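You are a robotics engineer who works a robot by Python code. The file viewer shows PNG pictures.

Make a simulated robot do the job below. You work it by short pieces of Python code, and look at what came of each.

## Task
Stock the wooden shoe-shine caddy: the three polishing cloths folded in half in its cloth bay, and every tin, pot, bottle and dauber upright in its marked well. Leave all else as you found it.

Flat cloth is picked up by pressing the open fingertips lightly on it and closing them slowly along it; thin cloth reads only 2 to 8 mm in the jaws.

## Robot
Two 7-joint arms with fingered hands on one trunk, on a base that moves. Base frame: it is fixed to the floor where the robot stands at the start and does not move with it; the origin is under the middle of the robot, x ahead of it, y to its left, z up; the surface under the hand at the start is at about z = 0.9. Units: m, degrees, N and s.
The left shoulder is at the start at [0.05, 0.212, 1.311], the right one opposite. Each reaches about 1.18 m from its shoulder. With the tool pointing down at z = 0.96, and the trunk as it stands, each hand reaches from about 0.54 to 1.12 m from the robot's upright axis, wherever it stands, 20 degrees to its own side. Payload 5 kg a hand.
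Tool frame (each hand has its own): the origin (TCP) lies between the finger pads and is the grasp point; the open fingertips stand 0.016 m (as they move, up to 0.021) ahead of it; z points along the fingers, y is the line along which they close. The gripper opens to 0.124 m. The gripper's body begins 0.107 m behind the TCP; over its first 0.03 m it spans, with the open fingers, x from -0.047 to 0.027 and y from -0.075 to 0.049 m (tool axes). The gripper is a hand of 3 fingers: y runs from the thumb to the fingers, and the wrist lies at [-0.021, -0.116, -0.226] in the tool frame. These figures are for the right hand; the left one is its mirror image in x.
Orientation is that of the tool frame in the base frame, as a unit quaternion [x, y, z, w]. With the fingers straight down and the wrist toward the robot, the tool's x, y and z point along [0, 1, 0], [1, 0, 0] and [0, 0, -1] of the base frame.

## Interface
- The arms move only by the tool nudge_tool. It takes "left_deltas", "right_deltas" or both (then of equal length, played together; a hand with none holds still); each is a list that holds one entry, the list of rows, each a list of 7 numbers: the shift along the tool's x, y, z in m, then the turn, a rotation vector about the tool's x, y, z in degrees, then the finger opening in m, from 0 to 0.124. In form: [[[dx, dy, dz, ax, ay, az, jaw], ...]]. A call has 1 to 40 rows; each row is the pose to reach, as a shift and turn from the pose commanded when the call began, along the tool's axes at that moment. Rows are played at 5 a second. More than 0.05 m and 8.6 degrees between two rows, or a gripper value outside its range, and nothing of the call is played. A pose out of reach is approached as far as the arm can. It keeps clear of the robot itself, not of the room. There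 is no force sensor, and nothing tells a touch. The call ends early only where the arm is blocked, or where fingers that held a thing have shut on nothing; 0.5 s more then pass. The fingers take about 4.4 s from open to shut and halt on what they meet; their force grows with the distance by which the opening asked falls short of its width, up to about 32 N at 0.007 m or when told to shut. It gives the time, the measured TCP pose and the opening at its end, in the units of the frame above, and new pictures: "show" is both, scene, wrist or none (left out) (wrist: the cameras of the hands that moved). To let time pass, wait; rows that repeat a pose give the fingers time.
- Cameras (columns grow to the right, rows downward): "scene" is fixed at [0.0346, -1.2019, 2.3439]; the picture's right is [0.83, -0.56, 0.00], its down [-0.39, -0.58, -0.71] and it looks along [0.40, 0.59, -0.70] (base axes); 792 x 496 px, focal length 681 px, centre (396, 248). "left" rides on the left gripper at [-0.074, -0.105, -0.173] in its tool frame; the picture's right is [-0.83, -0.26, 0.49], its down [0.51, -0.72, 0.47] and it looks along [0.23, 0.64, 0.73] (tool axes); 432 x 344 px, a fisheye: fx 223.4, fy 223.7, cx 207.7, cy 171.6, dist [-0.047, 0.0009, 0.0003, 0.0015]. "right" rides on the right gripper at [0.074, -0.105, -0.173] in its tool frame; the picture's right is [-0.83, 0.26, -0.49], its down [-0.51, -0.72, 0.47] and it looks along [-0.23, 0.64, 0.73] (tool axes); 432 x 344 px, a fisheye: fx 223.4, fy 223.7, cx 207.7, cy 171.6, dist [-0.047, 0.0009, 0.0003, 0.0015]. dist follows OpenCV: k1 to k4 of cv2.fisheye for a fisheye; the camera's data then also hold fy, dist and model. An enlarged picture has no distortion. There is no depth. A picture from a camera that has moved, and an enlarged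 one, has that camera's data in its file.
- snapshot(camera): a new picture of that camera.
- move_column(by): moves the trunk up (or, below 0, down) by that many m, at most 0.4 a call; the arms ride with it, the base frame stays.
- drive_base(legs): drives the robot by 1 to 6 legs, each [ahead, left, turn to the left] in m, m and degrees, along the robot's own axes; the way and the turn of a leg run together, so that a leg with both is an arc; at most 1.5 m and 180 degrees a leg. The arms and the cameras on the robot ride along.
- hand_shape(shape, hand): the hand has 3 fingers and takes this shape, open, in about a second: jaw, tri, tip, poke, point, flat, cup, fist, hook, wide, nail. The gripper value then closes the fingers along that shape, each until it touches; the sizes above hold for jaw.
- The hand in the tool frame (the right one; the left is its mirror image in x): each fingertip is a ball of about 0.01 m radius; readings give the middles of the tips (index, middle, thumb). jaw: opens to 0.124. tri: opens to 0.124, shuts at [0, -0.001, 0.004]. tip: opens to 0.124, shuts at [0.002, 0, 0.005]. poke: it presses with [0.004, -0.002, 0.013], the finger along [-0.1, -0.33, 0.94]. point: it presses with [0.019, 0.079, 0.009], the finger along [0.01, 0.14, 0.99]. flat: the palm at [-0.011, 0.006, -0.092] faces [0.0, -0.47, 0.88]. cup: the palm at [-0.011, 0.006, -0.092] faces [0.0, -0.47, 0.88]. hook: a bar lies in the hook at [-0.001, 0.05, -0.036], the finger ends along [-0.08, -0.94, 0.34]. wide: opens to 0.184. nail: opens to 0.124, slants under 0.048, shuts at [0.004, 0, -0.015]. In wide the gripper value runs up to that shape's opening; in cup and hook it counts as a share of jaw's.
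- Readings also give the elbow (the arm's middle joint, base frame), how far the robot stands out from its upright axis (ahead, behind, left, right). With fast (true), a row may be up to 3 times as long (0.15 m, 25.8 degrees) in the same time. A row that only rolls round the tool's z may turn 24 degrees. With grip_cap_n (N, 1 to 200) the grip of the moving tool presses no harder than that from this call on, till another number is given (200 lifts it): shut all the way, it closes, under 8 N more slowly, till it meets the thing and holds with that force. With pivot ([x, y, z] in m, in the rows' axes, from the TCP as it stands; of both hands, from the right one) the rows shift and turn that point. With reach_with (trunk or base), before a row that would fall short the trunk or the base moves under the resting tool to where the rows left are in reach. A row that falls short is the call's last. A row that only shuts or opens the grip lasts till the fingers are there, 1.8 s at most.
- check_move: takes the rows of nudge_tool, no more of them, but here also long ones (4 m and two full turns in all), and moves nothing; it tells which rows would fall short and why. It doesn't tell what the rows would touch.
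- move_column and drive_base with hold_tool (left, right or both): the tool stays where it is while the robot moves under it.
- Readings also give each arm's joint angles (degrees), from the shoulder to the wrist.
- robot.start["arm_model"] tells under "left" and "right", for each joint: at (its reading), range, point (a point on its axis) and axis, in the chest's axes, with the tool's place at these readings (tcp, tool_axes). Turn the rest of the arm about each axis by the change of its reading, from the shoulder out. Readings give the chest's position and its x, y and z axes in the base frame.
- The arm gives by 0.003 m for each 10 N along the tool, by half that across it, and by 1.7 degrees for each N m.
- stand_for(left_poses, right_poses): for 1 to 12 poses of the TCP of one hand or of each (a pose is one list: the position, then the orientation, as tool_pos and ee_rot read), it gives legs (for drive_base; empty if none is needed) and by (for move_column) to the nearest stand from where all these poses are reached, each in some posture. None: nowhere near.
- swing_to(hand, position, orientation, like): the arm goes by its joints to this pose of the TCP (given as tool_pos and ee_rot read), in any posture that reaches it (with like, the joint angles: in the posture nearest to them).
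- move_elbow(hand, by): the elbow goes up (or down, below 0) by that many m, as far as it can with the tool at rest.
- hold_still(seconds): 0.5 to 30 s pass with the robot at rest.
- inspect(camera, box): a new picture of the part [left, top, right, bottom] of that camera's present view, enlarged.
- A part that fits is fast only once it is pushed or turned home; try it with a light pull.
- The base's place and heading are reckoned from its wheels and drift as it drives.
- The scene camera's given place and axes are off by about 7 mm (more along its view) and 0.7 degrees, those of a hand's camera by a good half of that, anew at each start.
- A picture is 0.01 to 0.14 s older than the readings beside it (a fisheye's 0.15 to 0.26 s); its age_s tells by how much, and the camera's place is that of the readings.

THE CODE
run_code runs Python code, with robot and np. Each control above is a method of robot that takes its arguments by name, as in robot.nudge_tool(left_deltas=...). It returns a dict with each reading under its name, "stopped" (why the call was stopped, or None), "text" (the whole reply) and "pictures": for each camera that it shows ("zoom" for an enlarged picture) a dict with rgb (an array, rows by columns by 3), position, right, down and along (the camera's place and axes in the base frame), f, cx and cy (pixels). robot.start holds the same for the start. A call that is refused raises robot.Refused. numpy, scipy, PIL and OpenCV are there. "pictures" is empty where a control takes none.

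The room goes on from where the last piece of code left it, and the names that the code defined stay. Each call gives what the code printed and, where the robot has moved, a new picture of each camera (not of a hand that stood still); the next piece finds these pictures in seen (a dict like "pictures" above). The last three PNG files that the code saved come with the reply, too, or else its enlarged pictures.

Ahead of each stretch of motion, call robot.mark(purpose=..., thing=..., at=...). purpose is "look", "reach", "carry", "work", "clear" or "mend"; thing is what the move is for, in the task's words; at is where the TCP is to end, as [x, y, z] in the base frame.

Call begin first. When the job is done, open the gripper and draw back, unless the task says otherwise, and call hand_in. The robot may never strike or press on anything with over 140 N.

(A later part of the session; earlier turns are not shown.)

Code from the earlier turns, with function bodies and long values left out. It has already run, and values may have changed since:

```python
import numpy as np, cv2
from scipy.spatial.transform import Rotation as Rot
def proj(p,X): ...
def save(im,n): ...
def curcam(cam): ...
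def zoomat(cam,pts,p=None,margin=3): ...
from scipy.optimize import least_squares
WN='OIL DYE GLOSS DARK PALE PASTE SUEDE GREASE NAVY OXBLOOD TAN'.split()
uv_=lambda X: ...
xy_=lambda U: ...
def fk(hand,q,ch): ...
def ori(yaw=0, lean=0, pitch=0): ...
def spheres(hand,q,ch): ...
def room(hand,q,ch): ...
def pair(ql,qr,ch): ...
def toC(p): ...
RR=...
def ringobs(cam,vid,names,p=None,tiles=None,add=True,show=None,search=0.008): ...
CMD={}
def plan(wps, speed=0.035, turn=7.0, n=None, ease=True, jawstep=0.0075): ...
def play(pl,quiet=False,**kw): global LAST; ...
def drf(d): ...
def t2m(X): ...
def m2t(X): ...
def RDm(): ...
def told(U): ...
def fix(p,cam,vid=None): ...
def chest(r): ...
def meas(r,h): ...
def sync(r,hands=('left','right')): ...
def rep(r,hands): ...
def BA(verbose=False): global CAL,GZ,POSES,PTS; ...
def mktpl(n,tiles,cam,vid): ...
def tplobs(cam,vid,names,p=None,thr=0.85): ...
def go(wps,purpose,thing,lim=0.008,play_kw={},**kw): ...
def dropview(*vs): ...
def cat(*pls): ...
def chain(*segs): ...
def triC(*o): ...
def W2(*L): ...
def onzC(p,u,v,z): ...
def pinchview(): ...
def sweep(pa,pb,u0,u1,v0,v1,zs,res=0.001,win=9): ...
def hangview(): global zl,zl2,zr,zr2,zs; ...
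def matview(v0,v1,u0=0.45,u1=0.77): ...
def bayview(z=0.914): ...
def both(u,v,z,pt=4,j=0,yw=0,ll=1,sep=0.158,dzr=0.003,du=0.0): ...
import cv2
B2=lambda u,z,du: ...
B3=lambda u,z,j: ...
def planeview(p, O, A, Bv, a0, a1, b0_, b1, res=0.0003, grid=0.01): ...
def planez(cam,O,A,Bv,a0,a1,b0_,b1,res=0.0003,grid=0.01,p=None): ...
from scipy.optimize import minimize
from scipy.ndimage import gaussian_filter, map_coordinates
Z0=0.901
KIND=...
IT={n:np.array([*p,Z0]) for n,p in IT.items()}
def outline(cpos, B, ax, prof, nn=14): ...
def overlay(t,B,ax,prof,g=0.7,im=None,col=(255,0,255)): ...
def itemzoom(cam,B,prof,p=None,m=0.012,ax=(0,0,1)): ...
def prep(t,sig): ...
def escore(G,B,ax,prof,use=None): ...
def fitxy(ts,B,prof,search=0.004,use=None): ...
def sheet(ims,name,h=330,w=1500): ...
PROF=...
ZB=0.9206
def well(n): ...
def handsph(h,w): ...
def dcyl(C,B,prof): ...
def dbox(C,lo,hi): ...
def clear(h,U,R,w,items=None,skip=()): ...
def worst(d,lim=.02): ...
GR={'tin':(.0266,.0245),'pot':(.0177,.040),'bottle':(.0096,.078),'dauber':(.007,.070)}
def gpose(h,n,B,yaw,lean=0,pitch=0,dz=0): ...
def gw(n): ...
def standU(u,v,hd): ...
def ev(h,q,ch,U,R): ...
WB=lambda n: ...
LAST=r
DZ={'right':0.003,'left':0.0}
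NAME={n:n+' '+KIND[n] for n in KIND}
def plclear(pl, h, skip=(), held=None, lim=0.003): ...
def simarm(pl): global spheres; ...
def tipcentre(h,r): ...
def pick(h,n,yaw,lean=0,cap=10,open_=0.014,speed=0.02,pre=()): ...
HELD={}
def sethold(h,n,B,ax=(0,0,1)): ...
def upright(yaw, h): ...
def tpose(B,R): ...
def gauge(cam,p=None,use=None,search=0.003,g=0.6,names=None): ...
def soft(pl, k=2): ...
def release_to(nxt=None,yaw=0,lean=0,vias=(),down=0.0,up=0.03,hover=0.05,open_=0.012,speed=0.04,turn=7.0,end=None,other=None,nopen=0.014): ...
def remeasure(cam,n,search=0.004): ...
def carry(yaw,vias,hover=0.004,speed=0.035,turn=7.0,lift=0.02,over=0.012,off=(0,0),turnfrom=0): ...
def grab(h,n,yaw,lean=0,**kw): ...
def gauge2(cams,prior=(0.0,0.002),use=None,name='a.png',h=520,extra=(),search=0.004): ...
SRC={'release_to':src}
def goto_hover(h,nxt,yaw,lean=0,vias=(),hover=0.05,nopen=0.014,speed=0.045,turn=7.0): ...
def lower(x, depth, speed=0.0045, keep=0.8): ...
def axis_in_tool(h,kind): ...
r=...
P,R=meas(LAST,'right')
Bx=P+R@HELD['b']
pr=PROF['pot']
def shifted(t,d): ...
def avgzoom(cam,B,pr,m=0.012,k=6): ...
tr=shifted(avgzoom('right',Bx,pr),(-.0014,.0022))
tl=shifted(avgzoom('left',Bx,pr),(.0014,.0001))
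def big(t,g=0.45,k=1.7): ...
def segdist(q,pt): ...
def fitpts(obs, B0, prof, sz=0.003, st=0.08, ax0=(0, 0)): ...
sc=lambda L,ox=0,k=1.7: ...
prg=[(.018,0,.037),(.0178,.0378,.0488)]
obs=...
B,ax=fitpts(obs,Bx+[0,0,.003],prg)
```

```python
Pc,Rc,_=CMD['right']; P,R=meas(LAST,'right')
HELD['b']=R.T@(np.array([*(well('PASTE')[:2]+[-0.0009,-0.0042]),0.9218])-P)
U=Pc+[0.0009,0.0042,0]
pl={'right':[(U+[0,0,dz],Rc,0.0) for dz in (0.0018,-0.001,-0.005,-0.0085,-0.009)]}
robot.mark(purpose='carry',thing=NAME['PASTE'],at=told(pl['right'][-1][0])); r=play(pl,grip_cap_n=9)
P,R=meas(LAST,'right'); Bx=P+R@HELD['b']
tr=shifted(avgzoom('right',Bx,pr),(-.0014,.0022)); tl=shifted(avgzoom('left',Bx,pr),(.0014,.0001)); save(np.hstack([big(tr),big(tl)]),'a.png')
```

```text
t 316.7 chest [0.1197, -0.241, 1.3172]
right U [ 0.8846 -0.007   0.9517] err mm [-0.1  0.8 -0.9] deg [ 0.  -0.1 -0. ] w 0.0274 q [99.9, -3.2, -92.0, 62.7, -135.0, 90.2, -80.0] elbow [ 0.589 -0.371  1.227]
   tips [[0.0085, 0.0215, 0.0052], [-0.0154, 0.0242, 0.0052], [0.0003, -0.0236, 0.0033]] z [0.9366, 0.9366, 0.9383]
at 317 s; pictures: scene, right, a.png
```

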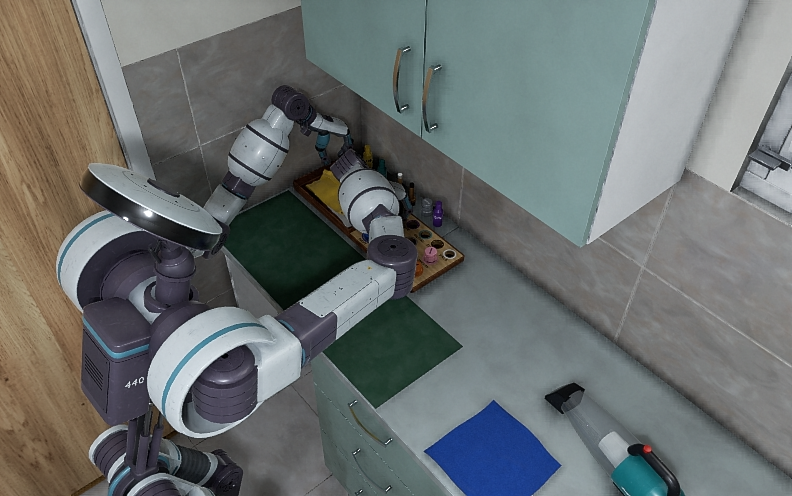

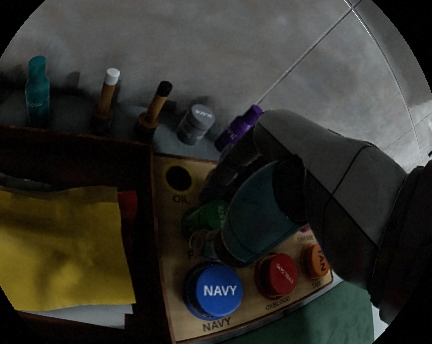

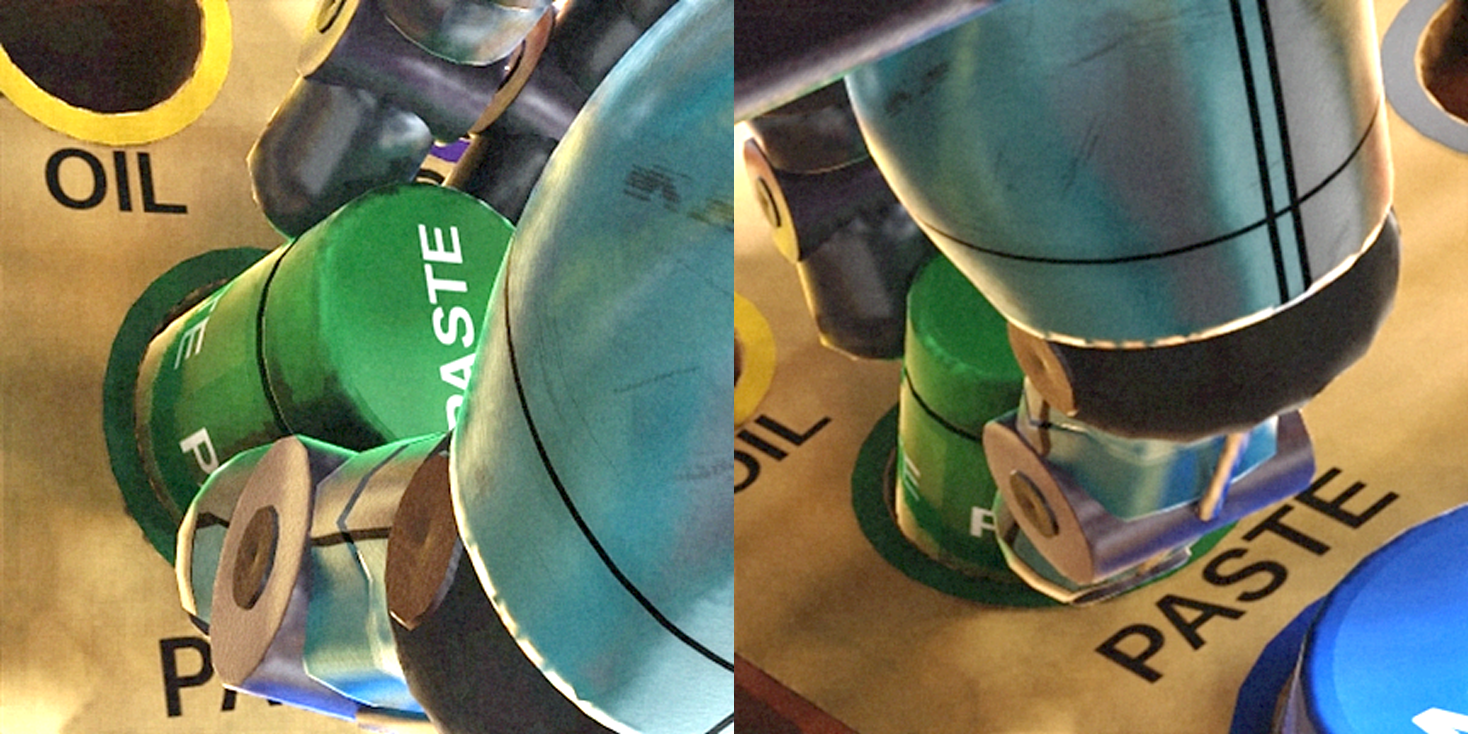

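```python
GR.update(pot=(.0178,.033),bottle=(.0148,.049),dauber=(.007,.056))
def axis_in_tool(h,kind):
    x={'tin':.002,'pot':.0021,'bottle':.0022,'dauber':.003}[kind]
    return np.array([(-x if h=='right' else x),{'tin':-.0005,'pot':-.0003,'bottle':0,'dauber':.001}[kind],.0042])
_hs=handsph
def handsph(h,w):
    S,r,nm=_hs(h,w); r=r.copy(); r[nm.index('cam')]=0.021; return S,r,nm
# OIL and GLOSS from the right hand's camera and the left's
for n in ('OIL','GLOSS'):
    for c in ('right',):
        B,_=remeasure(c,n)
items={k:v.copy() for k,v in IT.items()}; items['PASTE']=WB('PASTE')
for h,n in [('right','DYE'),('right','SUEDE'),('left','OIL'),('left','GLOSS'),('left','PALE'),('left','DARK')]:
    s=-1 if h=='right' else 1; print(n,h)
    for lean in (5,8,11,14):
        best=max([(worst(clear(h,*gpose(h,n,items[n],s*y,-s*lean),gw(n)+.012,items,[n]),1)[0],y) for y in range(55,90,2)]); print('   pick lean',lean,best)
    print('   place',[(y,)+worst(clear(h,*gpose(h,n,WB(n),s*y),gw(n)+.008,items,[n]),1)[0] for y in (-15,0,15,30,45,60,75)])
    items[n]=WB(n)
ch=chest(LAST); q=LAST['right_joint angles']
for n,B,y,l in [('DYE',IT['DYE'],-68,8),('DYE',WB('DYE'),-10,0),('SUEDE',IT['SUEDE'],-75,12),('SUEDE',WB('SUEDE'),-35,0)]:
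    q,e,m,j,sd=ev('right',q,ch,*gpose('right',n,B,y,l)); print(n,np.round(q),round(e,4),m.round(),j,pair(LAST['left_joint angles'],q,ch),room('right',q,ch))
```

```text
right OIL [1.0198 0.274  0.901 ] [-3.1 -1.   0. ] 0.6
right GLOSS [1.0113 0.1853 0.901 ] [0.3 2.8 0. ] 0.81
DYE right
   pick lean 5 ((0.006, 'wall', 'pip'), 67)
   pick lean 8 ((0.0069, 'SUEDE', 'ttip'), 67)
   pick lean 11 ((0.0077, 'SUEDE', 'ttip'), 65)
   pick lean 14 ((0.0086, 'SUEDE', 'ttip'), 63)
   place [(-15, 0.0227, 'block', 'tip'), (0, 0.0206, 'PASTE', 'tip_ip'), (15, 0.0158, 'PASTE', 'tip_ip'), (30, 0.014, 'PASTE', 'tip_ip'), (45, 0.0154, 'PASTE', 'tip_ip'), (60, 0.0198, 'PASTE', 'tip_ip'), (75, 0.0227, 'block', 'tip')]
SUEDE right
   pick lean 5 ((-0.0001, 'wall', 'cam'), 69)
   pick lean 8 ((0.0042, 'wall', 'pip'), 71)
   pick lean 11 ((0.0069, 'wall', 'dip'), 73)
   pick lean 14 ((0.0081, 'DARK', 'tmcp'), 75)
   place [(-15, 0.0044, 'OXBLOOD', 'ttip'), (0, 0.0036, 'OXBLOOD', 'ttip'), (15, 0.0062, 'OXBLOOD', 'ttip'), (30, 0.0067, 'block', 'tip'), (45, 0.0067, 'block', 'tip'), (60, 0.0067, 'block', 'tip'), (75, 0.0067, 'block', 'tip')]
OIL left
   pick lean 5 ((-0.0013, 'wall', 'cam'), 69)
   pick lean 8 ((0.0035, 'wall', 'pip'), 71)
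   pick lean 11 ((0.0066, 'wall', 'dip'), 73)
   pick lean 14 ((0.0097, 'wall', 'tip'), 77)
   place [(-15, 0.0109, 'PASTE', 'ttip'), (0, 0.0069, 'PASTE', 'ttip'), (15, 0.0057, 'PASTE', 'ttip'), (30, 0.0078, 'PASTE', 'ttip'), (45, 0.008, 'bay', 'tip'), (60, 0.0042, 'DYE', 'tip_ip'), (75, -0.0024, 'DYE', 'tprox')]
GLOSS left
   pick lean 5 ((0.0107, 'wall', 'cam'), 69)
   pick lean 8 ((0.0155, 'wall', 'pip'), 71)
   pick lean 11 ((0.0186, 'wall', 'dip'), 73)
   pick lean 14 ((0.0217, 'wall', 'tip'), 77)
   place [(-15, 0.0035, 'SUEDE', 'ttip'), (0, 0.0042, 'SUEDE', 'ttip'), (15, 0.0079, 'SUEDE', 'ttip'), (30, 0.0099, 'DYE', 'dip'), (45, 0.0009, 'DYE', 'dip'), (60, -0.0067, 'DYE', 'pip'), (75, -0.0118, 'DYE', 'pip')]
PALE left
   pick lean 5 ((0.0049, 'wall', 'palm'), 67)
   pick lean 8 ((0.0093, 'wall', 'pip'), 69)
   pick lean 11 ((0.0132, 'DARK', 'tprox'), 73)
   pick lean 14 ((0.0146, 'wall', 'pip'), 71)
   place [(-15, 0.0168, 'GREASE', 'ttip'), (0, 0.0194, 'GREASE', 'ttip'), (15, 0.0231, 'GREASE', 'ttip'), (30, 0.0277, 'GREASE', 'ttip'), (45, 0.0297, 'block', 'tip'), (60, 0.0278, 'GREASE', 'tip'), (75, 0.0225, 'GREASE', 'tip')]
DARK left
   pick lean 5 ((0.0066, 'wall', 'palm'), 67)
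   pick lean 8 ((0.011, 'wall', 'pip'), 69)
   pick lean 11 ((0.0156, 'wall', 'pip'), 73)
   pick lean 14 ((0.0183, 'wall', 'cam'), 77)
   place [(-15, 0.0222, 'PALE', 'dip'), (0, 0.0194, 'GLOSS', 'tip'), (15, 0.0142, 'GLOSS', 'tip'), (30, 0.0081, 'GLOSS', 'dip'), (45, 0.0032, 'GLOSS', 'dip'), (60, -0.0031, 'GLOSS', 'pip'), (75, -0.0047, 'GLOSS', 'pip')]
DYE [ 100.  -21.  -88.   11. -135.   85.  -69.] 0.0099 2.0 2 (0.134, 'hand', 'wrist') {'side': (0.301, 'cam'), 'back': (0.017, 'hand'), 'cab': (0.186, 'fore'), 'top': (0.071, 'hand')}
DYE [ 101.    4.  -92.   64. -133.   75.  -99.] 0.0 27.0 2 (0.123, 'hand', 'cam') {'side': (0.289, 'cam'), 'back': (0.058, 'hand'), 'cab': (0.176, 'elbow'), 'top': (0.076, 'hand')}
SUEDE [  99.  -20.  -92.   19. -132.   86.  -55.] 0.0431 3.0 2 (0.1, 'hand', 'wrist') {'side': (0.269, 'wrist'), 'back': (0.038, 'hand'), 'cab': (0.199, 'fore'), 'top': (0.056, 'hand')}
SUEDE [ 103.    7.  -97.   73. -130.   92.  -72.] 0.0 23.0 6 (0.144, 'hand', 'cam') {'side': (0.311, 'cam'), 'back': (0.121, 'hand'), 'cab': (0.167, 'elbow'), 'top': (0.06, 'hand')}
at 317 s; pictures: 1245_zoom.png, 1247_zoom.png
```

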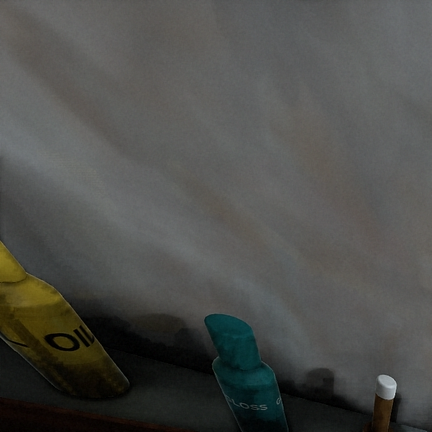

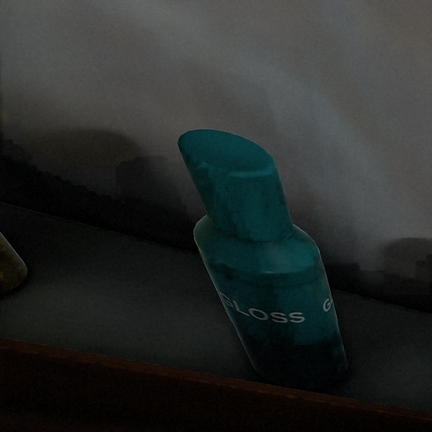

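```python
items={k:v.copy() for k,v in IT.items()}; items['PASTE']=WB('PASTE'); h='left'
for n,s in [('DYE',-1),('SUEDE',-1),('DARK',-1),('PALE',-1),('GLOSS',1),('OIL',1)]:
    print(n)
    for lean in ((0,3,6,9) if s<0 else (5,8,11,14)):
        best=max([(worst(clear(h,*gpose(h,n,items[n],s*y,-s*lean),gw(n)+.012,items,[n]),1)[0],y) for y in range(55,92,2)]); print('   pick lean',lean,best,end=';')
    print('\n   place',[(y,)+worst(clear(h,*gpose(h,n,WB(n),y),gw(n)+.008,items,[n]),1)[0][:2] for y in (-75,-60,-45,-30,-15,0,15,30,45,60)])
    items[n]=WB(n)
q=LAST['left_joint angles']
for n,y,l,yp in [('DYE',-72,4,-40),('SUEDE',-80,6,-45),('DARK',-78,3,-20),('PALE',-78,3,-20),('GLOSS',70,-6,20),('OIL',73,-11,35)]:
    for B,yy,ll in ((IT[n],y,l),(WB(n),yp,0)):
        q,e,m,j,sd=ev('left',q,ch,*gpose('left',n,B,yy,ll)); C,rr,nm=spheres('left',q,ch); k=[i for i,x in enumerate(nm) if x not in ('hand','cam')]; C=C[k];rr=rr[k]
        print(n,np.round(q),round(e,4),'m',m.round(),j,'side',(0.353-C[:,1]-rr).min().round(3),'top',(np.hypot(np.maximum(0.445-C[:,0],0),np.maximum(C[:,2]-0.9,0))-rr).min().round(3),'elbow',uv_(fk('left',q,ch)[2][3]).round(2))
```

```text
DYE
   pick lean 0 ((0.0021, 'wall', 'wrist'), 77);   pick lean 3 ((0.0063, 'SUEDE', 'ttip'), 77);   pick lean 6 ((0.0078, 'SUEDE', 'ttip'), 73);   pick lean 9 ((0.0086, 'SUEDE', 'ttip'), 71);
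   place [(-75, 0.0227, 'block'), (-60, 0.0174, 'PASTE'), (-45, 0.0143, 'PASTE'), (-30, 0.0145, 'PASTE'), (-15, 0.0178, 'PASTE'), (0, 0.0227, 'block'), (15, 0.0227, 'block'), (30, 0.0227, 'block'), (45, 0.0227, 'block'), (60, 0.0227, 'block')]
SUEDE
   pick lean 0 ((-0.0042, 'wall', 'wrist'), 77);   pick lean 3 ((0.0016, 'DARK', 'tmcp'), 79);   pick lean 6 ((0.0042, 'DARK', 'tmcp'), 77);   pick lean 9 ((0.006, 'DARK', 'tmcp'), 77);
   place [(-75, 0.0067, 'block'), (-60, 0.0067, 'block'), (-45, 0.0067, 'block'), (-30, 0.0067, 'block'), (-15, 0.0044, 'OXBLOOD'), (0, 0.0036, 'OXBLOOD'), (15, 0.0037, 'DYE'), (30, 0.0016, 'DYE'), (45, 0.0037, 'DYE'), (60, 0.0025, 'DYE')]
DARK
   pick lean 0 ((0.0034, 'wall', 'wrist'), 77);   pick lean 3 ((0.0094, 'wall', 'palm'), 79);   pick lean 6 ((0.0133, 'PALE', 'tprox'), 79);   pick lean 9 ((0.0154, 'PALE', 'tprox'), 77);
   place [(-75, 0.0248, 'GREASE'), (-60, 0.0297, 'GREASE'), (-45, 0.0297, 'block'), (-30, 0.0287, 'GREASE'), (-15, 0.0246, 'GREASE'), (0, 0.0216, 'GREASE'), (15, 0.0201, 'GREASE'), (30, 0.0204, 'GREASE'), (45, 0.0224, 'GREASE'), (60, 0.0258, 'GREASE')]
PALE
   pick lean 0 ((0.0017, 'wall', 'wrist'), 77);   pick lean 3 ((0.0078, 'wall', 'palm'), 79);   pick lean 6 ((0.0138, 'wall', 'palm'), 81);   pick lean 9 ((0.0183, 'wall', 'dip'), 85);
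   place [(-75, 0.0087, 'DARK'), (-60, 0.0158, 'DARK'), (-45, 0.0169, 'GREASE'), (-30, 0.016, 'GREASE'), (-15, 0.0168, 'GREASE'), (0, 0.0194, 'GREASE'), (15, 0.0213, 'DARK'), (30, 0.0144, 'DARK'), (45, 0.0075, 'DARK'), (60, 0.0014, 'DARK')]
GLOSS
   pick lean 5 ((0.0107, 'wall', 'cam'), 69);   pick lean 8 ((0.0155, 'wall', 'pip'), 71);   pick lean 11 ((0.0186, 'wall', 'dip'), 73);   pick lean 14 ((0.0217, 'wall', 'tip'), 77);
   place [(-75, -0.0069, 'DARK'), (-60, -0.002, 'DARK'), (-45, 0.0078, 'DARK'), (-30, 0.0061, 'SUEDE'), (-15, 0.0035, 'SUEDE'), (0, 0.0042, 'SUEDE'), (15, 0.0079, 'SUEDE'), (30, 0.0099, 'DYE'), (45, 0.0009, 'DYE'), (60, -0.0067, 'DYE')]
OIL
   pick lean 5 ((-0.0013, 'wall', 'cam'), 69);   pick lean 8 ((0.0035, 'wall', 'pip'), 71);   pick lean 11 ((0.0066, 'wall', 'dip'), 73);   pick lean 14 ((0.0097, 'wall', 'tip'), 77);
   place [(-75, -0.0118, 'DYE'), (-60, -0.0042, 'DYE'), (-45, 0.0034, 'DYE'), (-30, 0.0125, 'DYE'), (-15, 0.0109, 'PASTE'), (0, 0.0069, 'PASTE'), (15, 0.0057, 'PASTE'), (30, 0.0078, 'PASTE'), (45, 0.008, 'bay'), (60, 0.0042, 'DYE')]
DYE [ 85.   7. -19.  37.  54. -83. -70.] 0.0 m 30.0 2 side 0.243 top 0.166 elbow [0.54 0.03 1.14]
DYE [ 67.  14. -16.  74.  42. -84. -28.] 0.0 m 31.0 6 side 0.19 top 0.049 elbow [0.46 0.08 1.02]
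SUEDE [ 92.   8. -20.  20.  58. -82. -89.] 0.0001 m 18.0 4 side 0.204 top 0.19 elbow [0.56 0.04 1.19]
SUEDE [ 61.  13. -18.  84.  43. -86. -26.] 0.0 m 29.0 6 side 0.195 top 0.015 elbow [0.42 0.08 0.98]
DARK [ 96.  11. -21.  14.  59. -85. -91.] 0.0052 m 12.0 4 side 0.139 top 0.218 elbow [0.56 0.07 1.23]
DARK [ 66.   7. -24.  80.  24. -82.   2.] 0.0 m 30.0 2 side 0.246 top 0.035 elbow [0.46 0.03 1.  ]
PALE [100.  13. -22.   6.  61. -84. -96.] 0.0186 m 4.0 4 side 0.088 top 0.228 elbow [0.56 0.08 1.26]
PALE [101. -11. -38.   6.  45. -65. -13.] 0.1311 m 4.0 4 side 0.329 top 0.237 elbow [ 0.57 -0.12  1.26]
GLOSS [100.   7. -57.   6.  24. -71.  74.] 0.0556 m 4.0 4 side 0.197 top 0.22 elbow [0.57 0.02 1.25]
GLOSS [101.  -9. -54.   6.  33. -70.  35.] 0.1431 m 4.0 4 side 0.329 top 0.232 elbow [ 0.57 -0.12  1.26]
OIL [100.  13. -57.   6.  28. -63.  74.] 0.0419 m 4.0 4 side 0.098 top 0.218 elbow [0.56 0.07 1.25]
OIL [101.  -2. -58.   6.  33. -73.  44.] 0.1398 m 4.0 4 side 0.327 top 0.23 elbow [ 0.57 -0.06  1.25]
at 317 s; pictures: none, as the robot has not moved
```

```python
src=SRC['release_to'].replace("    if not ok: IT[n]=keep","    if other: ok=ok&plclear(p2,h2)\n    if not ok: IT[n]=keep").replace("at=told(Un)); return play(p2)","at=told(Un)) if not mark else robot.mark(**mark); return play(p2)").replace("nopen=0.014):","nopen=0.014,mark=None):")
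SRC['release_to']=src; exec(src)
Un,Rn=gpose('left','DYE',IT['DYE'],-72,5,dz=0.062)
r=release_to(end=(np.array([0.80,-0.58,1.01]),ori(8),0.04),vias=[[0.865,-0.12,1.01],[0.83,-0.35,1.02]],down=0.005,up=0.035,open_=0.009,speed=0.04,
   other=[([0.90,0.10,1.05],ori(-32,1),0.033),([0.975,-0.045,1.035],ori(-60,4),0.036),(Un+[-0.002,0,0.006],Rn,0.036),(Un,Rn,0.036)],mark=dict(purpose='reach',thing=NAME['DYE'],at=told(Un)))
B,a=remeasure('left','DYE'); B2_,b=remeasure('scene','DYE'); _,c=remeasure('scene','PASTE'); sheet([a,b,c],'a.png',h=420)
```

```text
rows 21 {('l', 'side'): (0.035, 'fore', 0), ('l', 'back'): (0.032, 'wrist', 20), 'pair': (0.043, 'hand', 'cam', 2)} {'right': [103.0, 71.0, -91.0, 110.0, -120.0, 55.0, -136.0], 'left': [87.0, 7.0, -19.0, 42.0, 54.0, -87.0, -66.0]}
  near: [(0.0085, 'block', 'tip', 1), (0.014, 'NAVY', 'ttip', 2)]
  near: []
  near: [(0.0072, 'wall', 'pip', 20)]
opened 0.0389 err [-0.2  0.7 -0.7]
t 323.0 chest [0.1193, -0.2413, 1.3179]
right U [ 0.8004 -0.5792  1.0106] err mm [0.4 0.8 0.6] deg [-0.2 -0.  -0.1] w 0.0389 q [101.5, 70.5, -89.3, 109.7, -120.1, 55.3, -135.8] elbow [ 0.343 -0.89   1.284]
   tips [[0.0091, 0.0294, 0.005], [-0.0161, 0.0298, 0.0051], [0.0002, -0.0309, 0.0039]] z [0.9956, 0.9955, 0.9967]
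left U [ 1.0146 -0.0868  1.0162] err mm [1.4 0.1 0.2] deg [ 0.2 -0.   0. ] w 0.0348 q [87.0, 7.5, -19.9, 41.0, 54.1, -86.3, -66.6] elbow [0.546 0.038 1.157]
   tips [[-0.0081, 0.0276, 0.0048], [0.0159, 0.0267, 0.005], [0.0006, -0.0271, 0.0026]] z [1.0006, 1.0025, 1.0038]
left DYE [ 1.0161 -0.0856  0.901 ] [0.4 0.5 0. ] 0.69
scene DYE [ 1.0153 -0.0859  0.901 ] [-0.4  0.3  0. ] 0.71
scene PASTE [ 0.8818 -0.0158  0.9056] [-0.5 -0.4  0. ] 0.78
at 323 s; pictures: scene, right, left, a.png
```

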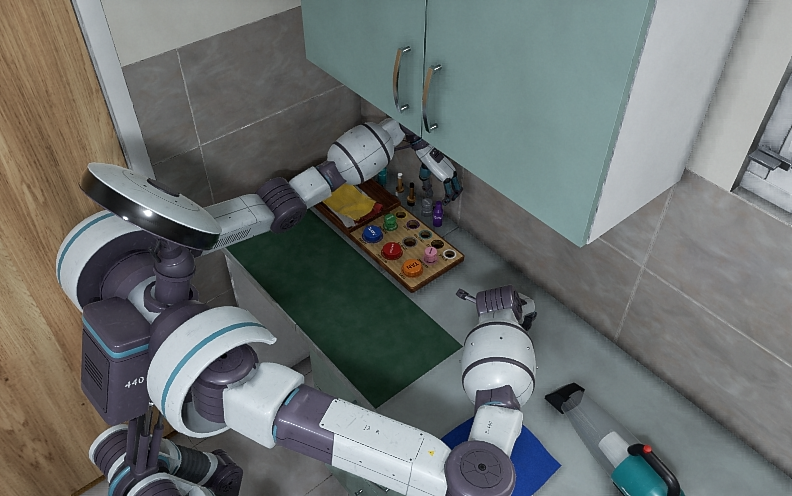

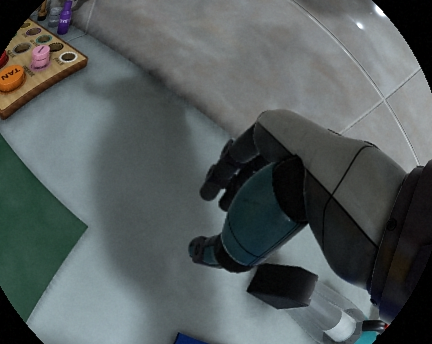

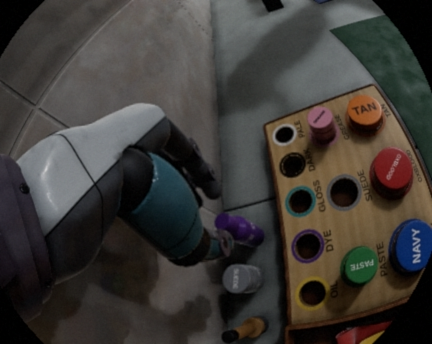

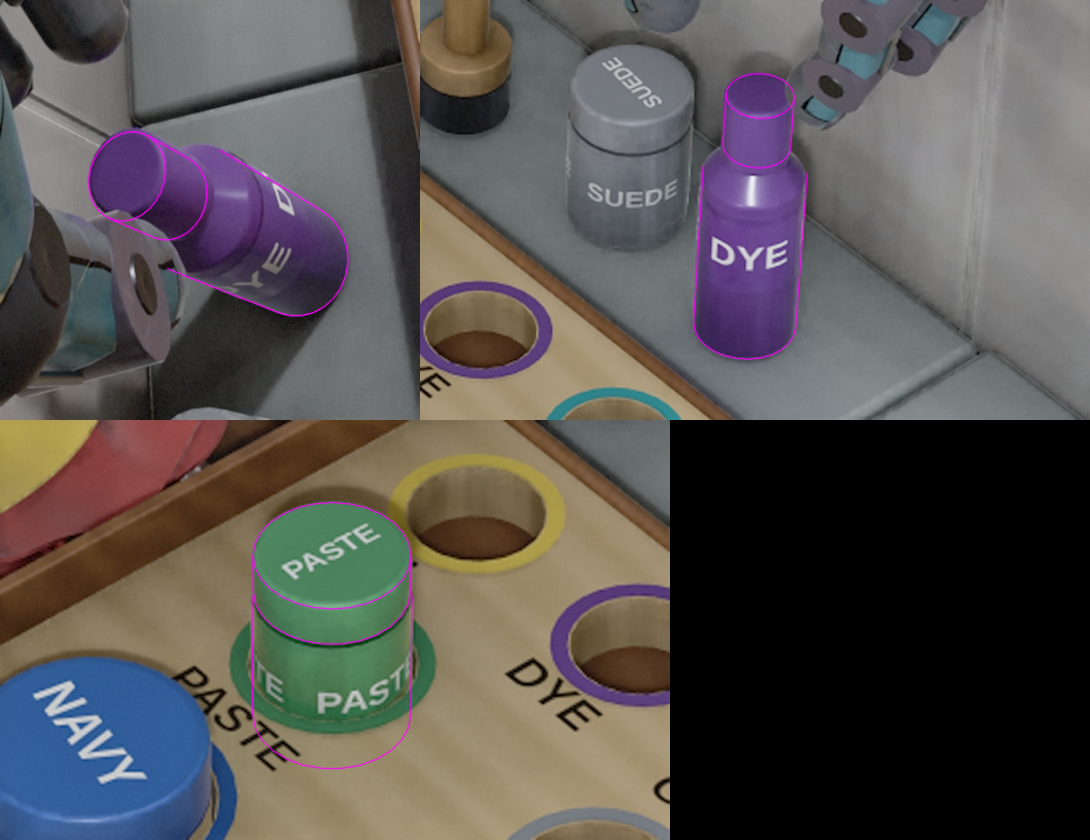

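```python
def tipview(cam,h,k=1.6,m=0.045):
    P,R=meas(LAST,h); T=np.array([P+R@x for x in LAST[h+'_fingertips']]); p=curcam(cam)
    pts=np.array([xy_(P+R@[a,b,c]) for a in (-.03,.03) for b in (-m,m) for c in (-.03,.02)])
    ts=[fix(zoomat(cam,pts,fix(p,cam),1),cam) for _ in range(3)]; t=dict(ts[0]); t['rgb']=np.mean([x['rgb'] for x in ts],0).astype(np.uint8); im=big(t,k=k); tc=toC(t)
    for X in T:
        c=(proj(tc,X)[0]+.5)*k-.5; cv2.circle(im,(int(c[0]*16),int(c[1]*16)),int(16*k*0.01*t['f']/np.linalg.norm(X-tc['position'])),(0,255,0),1,cv2.LINE_AA,4); cv2.circle(im,(int(c[0]),int(c[1])),2,(0,255,0),-1)
    return im
a=tipview('left','left'); b=tipview('right','right')[:,::-1].copy(); c=tipview('scene','left',1.2)
sheet([a,b],'a.png',h=700); save(c,'b.png')
o=ringobs('left','L_c',WN,add=False,search=0.004)
```

```text
OIL [1.  1.2] 0.0205 0.96 | DYE [1.  1.1] 0.0205 1.71 | GLOSS [1.1 1.1] 0.0204 1.76 | DARK [1.1 1.2] 0.0194 2.37 | PALE [1.1 1.3] 0.0195 1.36 | PASTE [0.8 1.1] 0.0235 1.43 | SUEDE [1.  1.1] 0.0235 1.01 | GREASE [-1.3 -2.7] 0.0236 0.65 | NAVY [0.6 1.1] 0.0323 1.28 | OXBLOOD [1.1 1.1] 0.0324 1.18 | TAN [1.2 1.5] 0.0323 0.79 |
at 323 s; pictures: a.png, b.png
```

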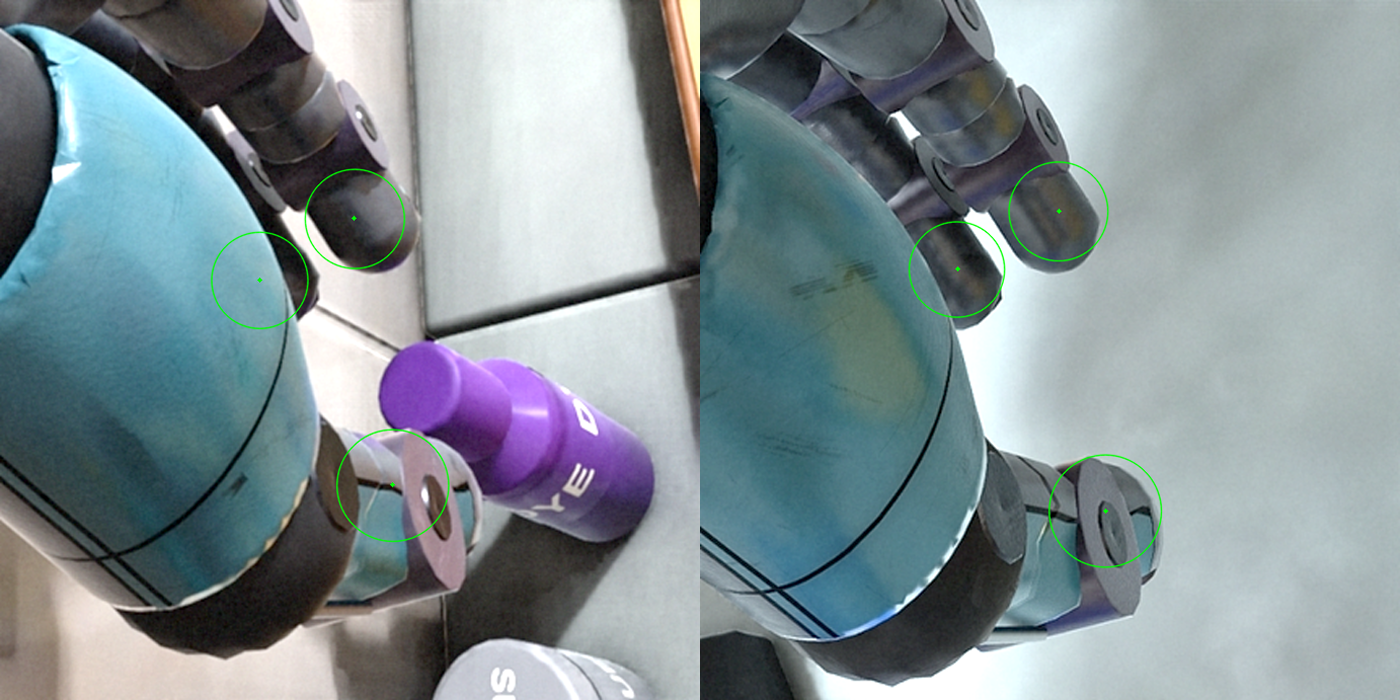

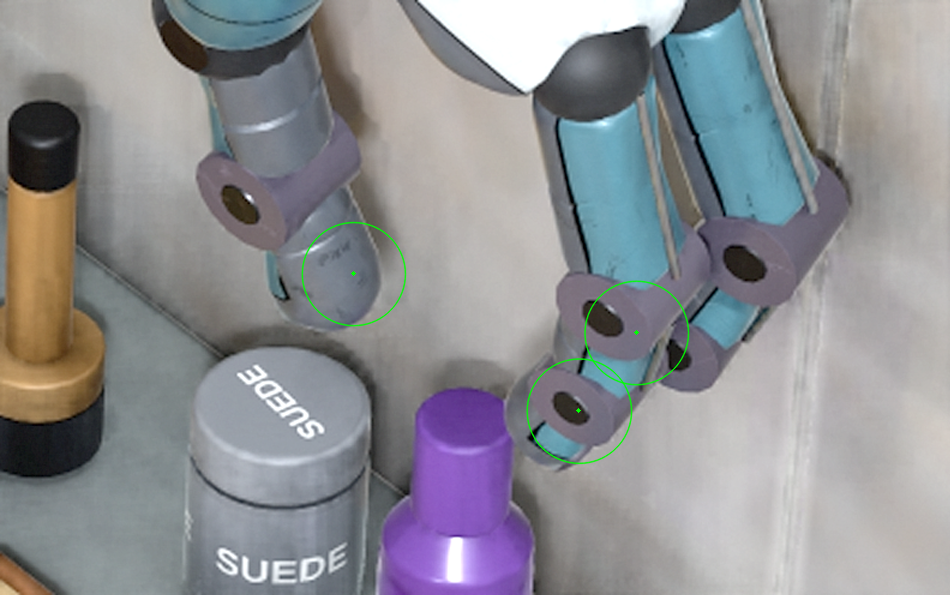

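```python
DT={'left':np.array([-0.0047,-0.0023,0]),'right':np.zeros(3)}
_hs2=handsph; _ax2=axis_in_tool
def handsph(h,w):
    S,r,nm=_hs2(h,w); return S+DT[h],r,nm
def axis_in_tool(h,kind): return _ax2(h,kind)+DT[h]
def descend(h,n,B,yaw,lean,open_=0.015,speed=0.016,comp=0.6,lim=0.003):
    U,R=gpose(h,n,B,yaw,lean,dz=DZ[h]); w=gw(n)+open_; P,_=meas(LAST,h); e=(P-CMD[h][0])*[comp,comp,0]; U=U-e
    top_=CMD[h][0][2]-U[2]
    pl=soft(plan({h:[(U+[0,0,top_-0.012],R,w),(U,R,w)]},speed=speed),1)
    if not (simarm(pl)&plclear(pl,h,skip=[n],lim=lim)): print('NOT PLAYED'); return
    robot.mark(purpose='reach',thing=NAME[n],at=told(U)); r=play(pl)
    P,R=meas(r,h); t=itemzoom(h,B,PROF[KIND[n]]); Bf,s=fitxy([t],B,PROF[KIND[n]],0.003)
    g=R.T@(Bf+[0,0,GR[KIND[n]][1]]-P)-axis_in_tool(h,KIND[n]); print('item',Bf.round(4),round(s,2),'off the aim in tool axes, mm',(g*1000).round(1))
    return overlay(t,Bf,(0,0,1),PROF[KIND[n]],0.55)
IT['DYE']=np.array([1.0153,-0.0862,Z0])
a=descend('left','DYE',np.array([1.0161,-0.0856,Z0]),-72,5)
b=tipview('scene','left',1.2); sheet([a,b],'a.png',h=560)
```

```text
rows 7 {('l', 'back'): (0.028, 'wrist', 1)} {'left': [85.0, 7.0, -20.0, 36.0, 54.0, -82.0, -71.0]}
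  near: [(0.007, 'SUEDE', 'ttip', 5), (0.0073, 'wall', 'pip', 1)]
t 324.6 chest [0.1193, -0.2412, 1.3178]
left U [ 1.0186 -0.0872  0.9543] err mm [ 0.6 -0.  -0.1] deg [ 0.2 -0.   0. ] w 0.0384 q [85.4, 6.5, -19.8, 35.7, 53.8, -81.6, -71.0] elbow [0.542 0.029 1.145]
   tips [[-0.0083, 0.0286, 0.0054], [0.0153, 0.0283, 0.0048], [0.0004, -0.0296, 0.0035]] z [0.9381, 0.9408, 0.941]
item [ 1.0134 -0.0848  0.901 ] 0.51 off the aim in tool axes, mm [-2.1 -1.6 -0.3]
at 325 s; pictures: scene, left, a.png
```

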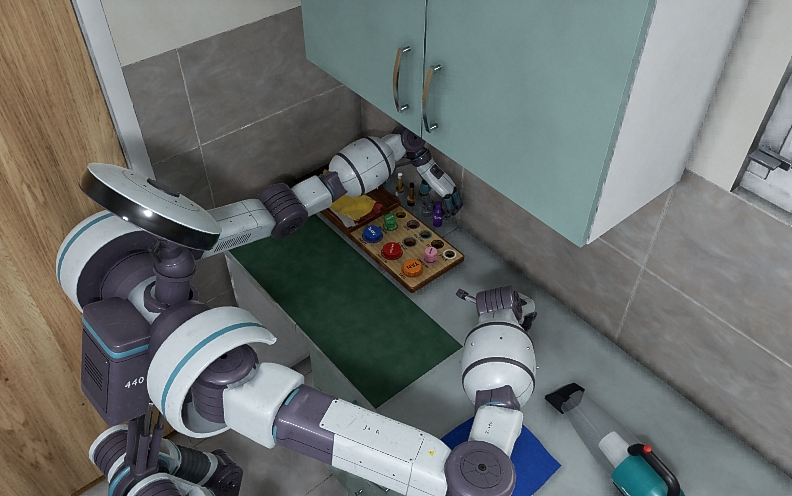

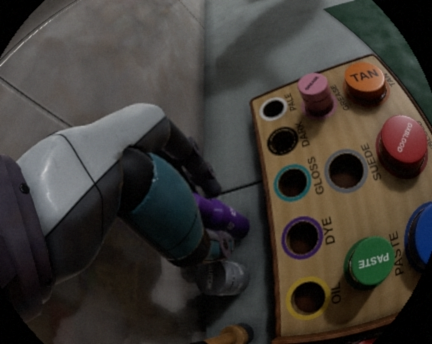

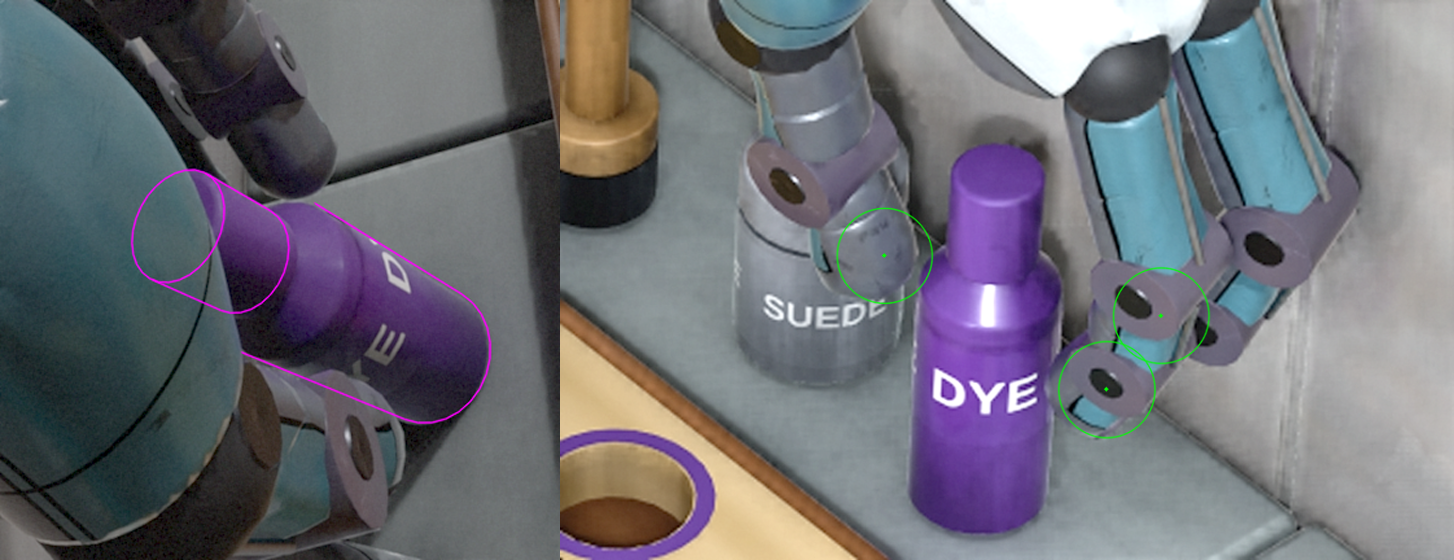

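```python
import io,contextlib
def campnp(cam,p=None,names=None,show=False):
    # shift of the camera (map frame) that brings the rings it sees onto the map
    p=p or curcam(cam)
    with contextlib.redirect_stdout(io.StringIO()): o=ringobs(cam,'tmp',names or WN,p=p,add=False,search=0.005)
    ok=[m for m in o if abs(o[m][1]-RR[m]-.0001)<.0005 and o[m][2]>.6]
    c=uv_(fix(p,cam)['position']); D=np.array([(well(m)-o[m][0])[:2] for m in ok]); S=np.array([(well(m)-c)[:2]/(c[2]-ZB) for m in ok]); Wd=np.array([(well(m)-c)[:2] for m in ok])
    def f(x): return np.r_[((x[:2]+S*x[2]+x[3]*Wd[:,::-1]*[-1,1]-D)/0.00015).ravel(),x[2]/0.004,x[3]/0.004]
    s=least_squares(f,np.zeros(4),loss='cauchy',x_scale=0.001); x=s.x
    print(cam,'camera shift mm',(x[:3]*1000).round(1),'turn',np.degrees(x[3]).round(2),len(ok),'rings, inliers',int((np.abs(s.fun[:-2].reshape(-1,2)).max(1)<2.5).sum()))
    return p,x
def moved(t,x):
    q=dict(t); q['position']=np.array(t['position'])+xy_(x[:3]); Rz=Rot.from_rotvec([0,0,x[3]]).as_matrix()
    for k in ('right','down','along'): q[k]=Rz@np.array(t[k])
    return q
def avgzoom(cam,B,pr,m=0.012,k=4,p=None,ax=(0,0,1)):
    p=p or curcam(cam); ts=[itemzoom(cam,B,pr,p,m,ax) for _ in range(k)]; t=dict(ts[0]); t['rgb']=np.mean([x['rgb'] for x in ts],0).round().astype(np.uint8); return t
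p,x=campnp('left'); t=moved(avgzoom('left',IT['DYE'],PROF['bottle'],p=p),x); print(fitxy([t],IT['DYE'],PROF['bottle'],0.003))
p,xs=campnp('scene'); t=moved(avgzoom('scene',IT['DYE'],PROF['bottle'],p=p),xs); print(fitxy([t],IT['DYE'],PROF['bottle'],0.003))
U,R,_=CMD['left']; r=play({'left':[(U,R,0.0)]*2},grip_cap_n=7); print(tipcentre('left',r))
b=tipview('scene','left',1.2); a=tipview('left','left'); sheet([a,b],'a.png',h=560)
```

```text
left camera shift mm [-0.3 -1.2  2.8] turn -0.05 8 rings, inliers 7
(array([ 1.0147, -0.0876,  0.901 ]), np.float64(0.5208931583988405))
scene camera shift mm [-0.9  0.6  0. ] turn -0.04 11 rings, inliers 11
(array([ 1.0153 , -0.08595,  0.901  ]), np.float64(0.714904072259403))
t 326.7 chest [0.1193, -0.2412, 1.3178]
left U [ 1.0185 -0.0871  0.9545] err mm [0.5 0.1 0.1] deg [ 0.2 -0.   0. ] w 0.0216 q [85.4, 6.5, -19.8, 35.8, 53.7, -81.6, -71.0] elbow [0.542 0.029 1.145]
   tips [[-0.0082, 0.0198, 0.005], [0.0149, 0.0145, 0.0045], [-0.0002, -0.0255, 0.0034]] z [0.9387, 0.9413, 0.9412]
(array([-0.0011, -0.0023]), 0.0132)
at 327 s; pictures: scene, left, a.png
```

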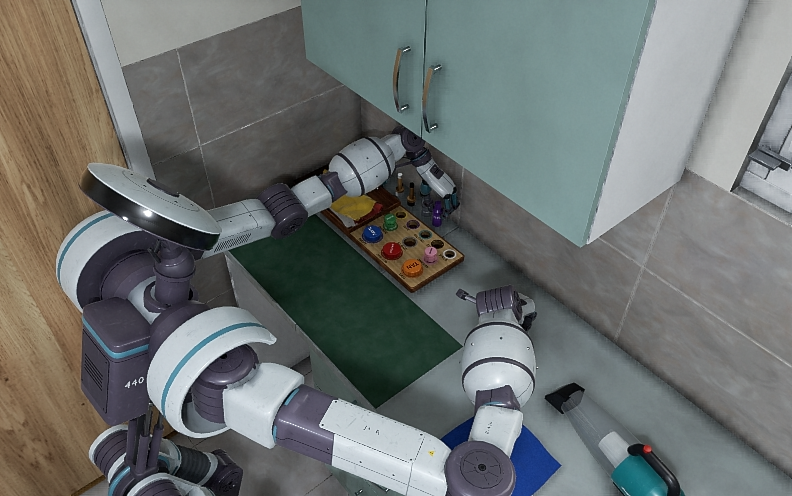

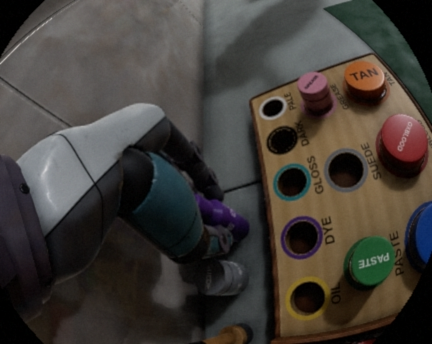

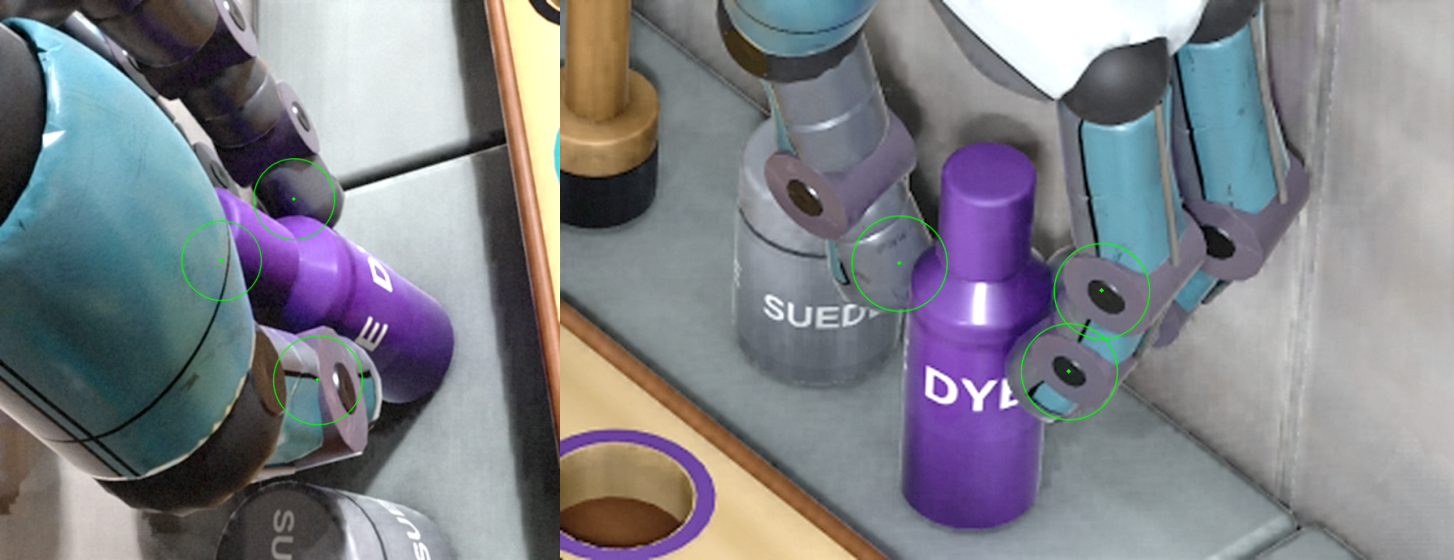

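```python
def hidden(h,cpos,X,pad=0.003):
    # which of the points X the hand's own links hide from cpos
    P,R=meas(LAST,h); S,r,nm=handsph(h,LAST[h+'_width']); C=P+S@R.T; k=[i for i,x in enumerate(nm) if x!='cam' and np.linalg.norm(C[i]-cpos)>r[i]+0.02]; C=C[k]; r=r[k]+pad
    d=X-cpos; L=np.linalg.norm(d,axis=1); d=d/L[:,None]; t=d@(C-cpos).T; dist=np.sqrt(np.maximum(((C-cpos)**2).sum(1)[None]-t*t,0))
    return ((dist<r)&(t<L[:,None])).any(1)
def fit5(ts,B0,ax0,prof,h='left',free=(1,1,1,1,1),sz=0.003,span=(0.002,4.0),extra=None,drop=()):
    B0=np.array(B0,float); H=0.045; M0=B0+np.array(ax0)*H; a0=np.array(ax0[:2])/ax0[2]
    def un(x):
        ax=np.array([*(a0+x[3:]*0.02),1]); ax/=np.linalg.norm(ax); return M0+x[:3]*0.001-ax*H,ax
    def score(G,x,masks):
        B,ax=un(x); s=0
        for (tc,gx,gy),mk in zip(G,masks):
            Ls=outline(np.array(tc['position']),B,ax,prof); Q=[proj(tc,l) for l in Ls]; T=np.vstack([np.gradient(q,axis=0) for q in Q])[mk]; T/=np.linalg.norm(T,axis=1)[:,None]+1e-9; Pq=np.vstack(Q)[mk]; c=[Pq[:,1],Pq[:,0]]
            GX=np.stack([map_coordinates(gx[...,j],c,order=1) for j in range(3)],1); GY=np.stack([map_coordinates(gy[...,j],c,order=1) for j in range(3)],1)
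            nr=np.linalg.norm(GX*T[:,1:2]-GY*T[:,0:1],axis=1); tg=np.linalg.norm(GX*T[:,0:1]+GY*T[:,1:2],axis=1); s+=np.sqrt(np.maximum(nr-tg,0)+0.01).mean()
        return s/len(G)-0.004*(x[2]*0.001/sz)**2
    def getmasks(x):
        B,ax=un(x); out=[]
        for t in ts:
            cp=np.array(toC(t)['position']); Ls=outline(cp,B,ax,prof); X=np.vstack(Ls); mk=~hidden(h,cp,X)&~np.concatenate([np.full(len(l),i in drop) for i,l in enumerate(Ls)])
            if extra: mk&=extra(cp,X)
            out.append(mk)
        return out
    fr=np.array(free,float); rng=np.random.default_rng(0); mu=np.zeros(5); sd=np.array([span[0]*1e3]*2+[sz*700]+[np.radians(span[1])/0.02]*2)*fr
    for mm,its in ((0.0009,4),(0.00045,5)):
        G=[prep(t,max(1,mm*t['f']/np.linalg.norm(xy_(B0)-t['position']))) for t in ts]; masks=getmasks(mu); C=np.diag(sd**2) if mm>0.0005 else C+np.diag((0.3*fr)**2)
        for it in range(its):
            X=np.vstack([mu,rng.multivariate_normal(mu,C,160 if it==0 and mm>0.0005 else 70)]); S=np.array([score(G,x,masks) for x in X]); E=X[np.argsort(-S)[:10]]
            C=0.6*np.cov((E-mu).T,bias=True)+0.25*C+0.6*np.outer(E.mean(0)-mu,E.mean(0)-mu); mu=E[:6].mean(0)
    k=np.nonzero(fr)[0]
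    def g(y): x=mu.copy(); x[k]=y; return -score(G,x,masks)
    s=minimize(g,mu[k],method='Nelder-Mead',options=dict(xatol=0.03,fatol=1e-4,maxfev=300,initial_simplex=np.vstack([mu[k],mu[k]+0.4*np.eye(len(k))]))); mu[k]=s.x
    B,ax=un(mu); print('foot',B.round(4),'tilt deg (top toward u,v)',np.degrees(ax[:2]).round(1),'score',round(-s.fun,3),'points',[int(m.sum()) for m in masks]); return B,ax
def show5(ts,B,ax,prof,name='a.png',W=None,hh=640):
    ims=[]
    for t in ts:
        k=hh/t['rgb'].shape[0]; im=big(t,k=k); tc=toC(t); L=outline(np.array(tc['position']),B,ax,prof,24)
        for l in L: cv2.polylines(im,[np.round(((proj(tc,l)+.5)*k-.5)*16).astype(np.int32)],False,(255,0,0),1,cv2.LINE_AA,4)
        if W:
            th=np.linspace(0,2*np.pi,60); cv2.polylines(im,[np.round(((proj(tc,well(W)+RR[W]*np.c_[np.cos(th),np.sin(th),0*th])+.5)*k-.5)*16).astype(np.int32)],False,(0,255,0),1,cv2.LINE_AA,4)
        w=im.shape[1]
        if w>hh*1.1: im=im[:,(w-hh)//2:(w+hh)//2]
        ims.append(im)
    sheet(ims,name,h=hh,w=2000)
import time; t0=time.time()
pr=PROF['bottle']; B0=np.array([1.0146,-0.084,Z0])
p,x=campnp('left'); tl=moved(avgzoom('left',B0,pr,p=p),x); tsn=moved(avgzoom('scene',B0,pr),xs)
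B,ax=fit5([tl,tsn],B0,(0,0,1),pr,span=(0.0015,2)); show5([tl,tsn],B,ax,pr)
P,R=meas(LAST,'left'); print('in tool (own camera)',(R.T@(B+ax*.049-x[:3]-P)).round(4),time.time()-t0)
```

```text
left camera shift mm [-0.4 -1.2  1.1] turn -0.05 9 rings, inliers 7
foot [ 1.0149 -0.0839  0.9025] tilt deg (top toward u,v) [-1.8 -1.3] score 0.762 points [54, 109]
in tool (own camera) [-0.0038 -0.0046  0.0038] 12.850306034088135
at 327 s; pictures: a.png
```

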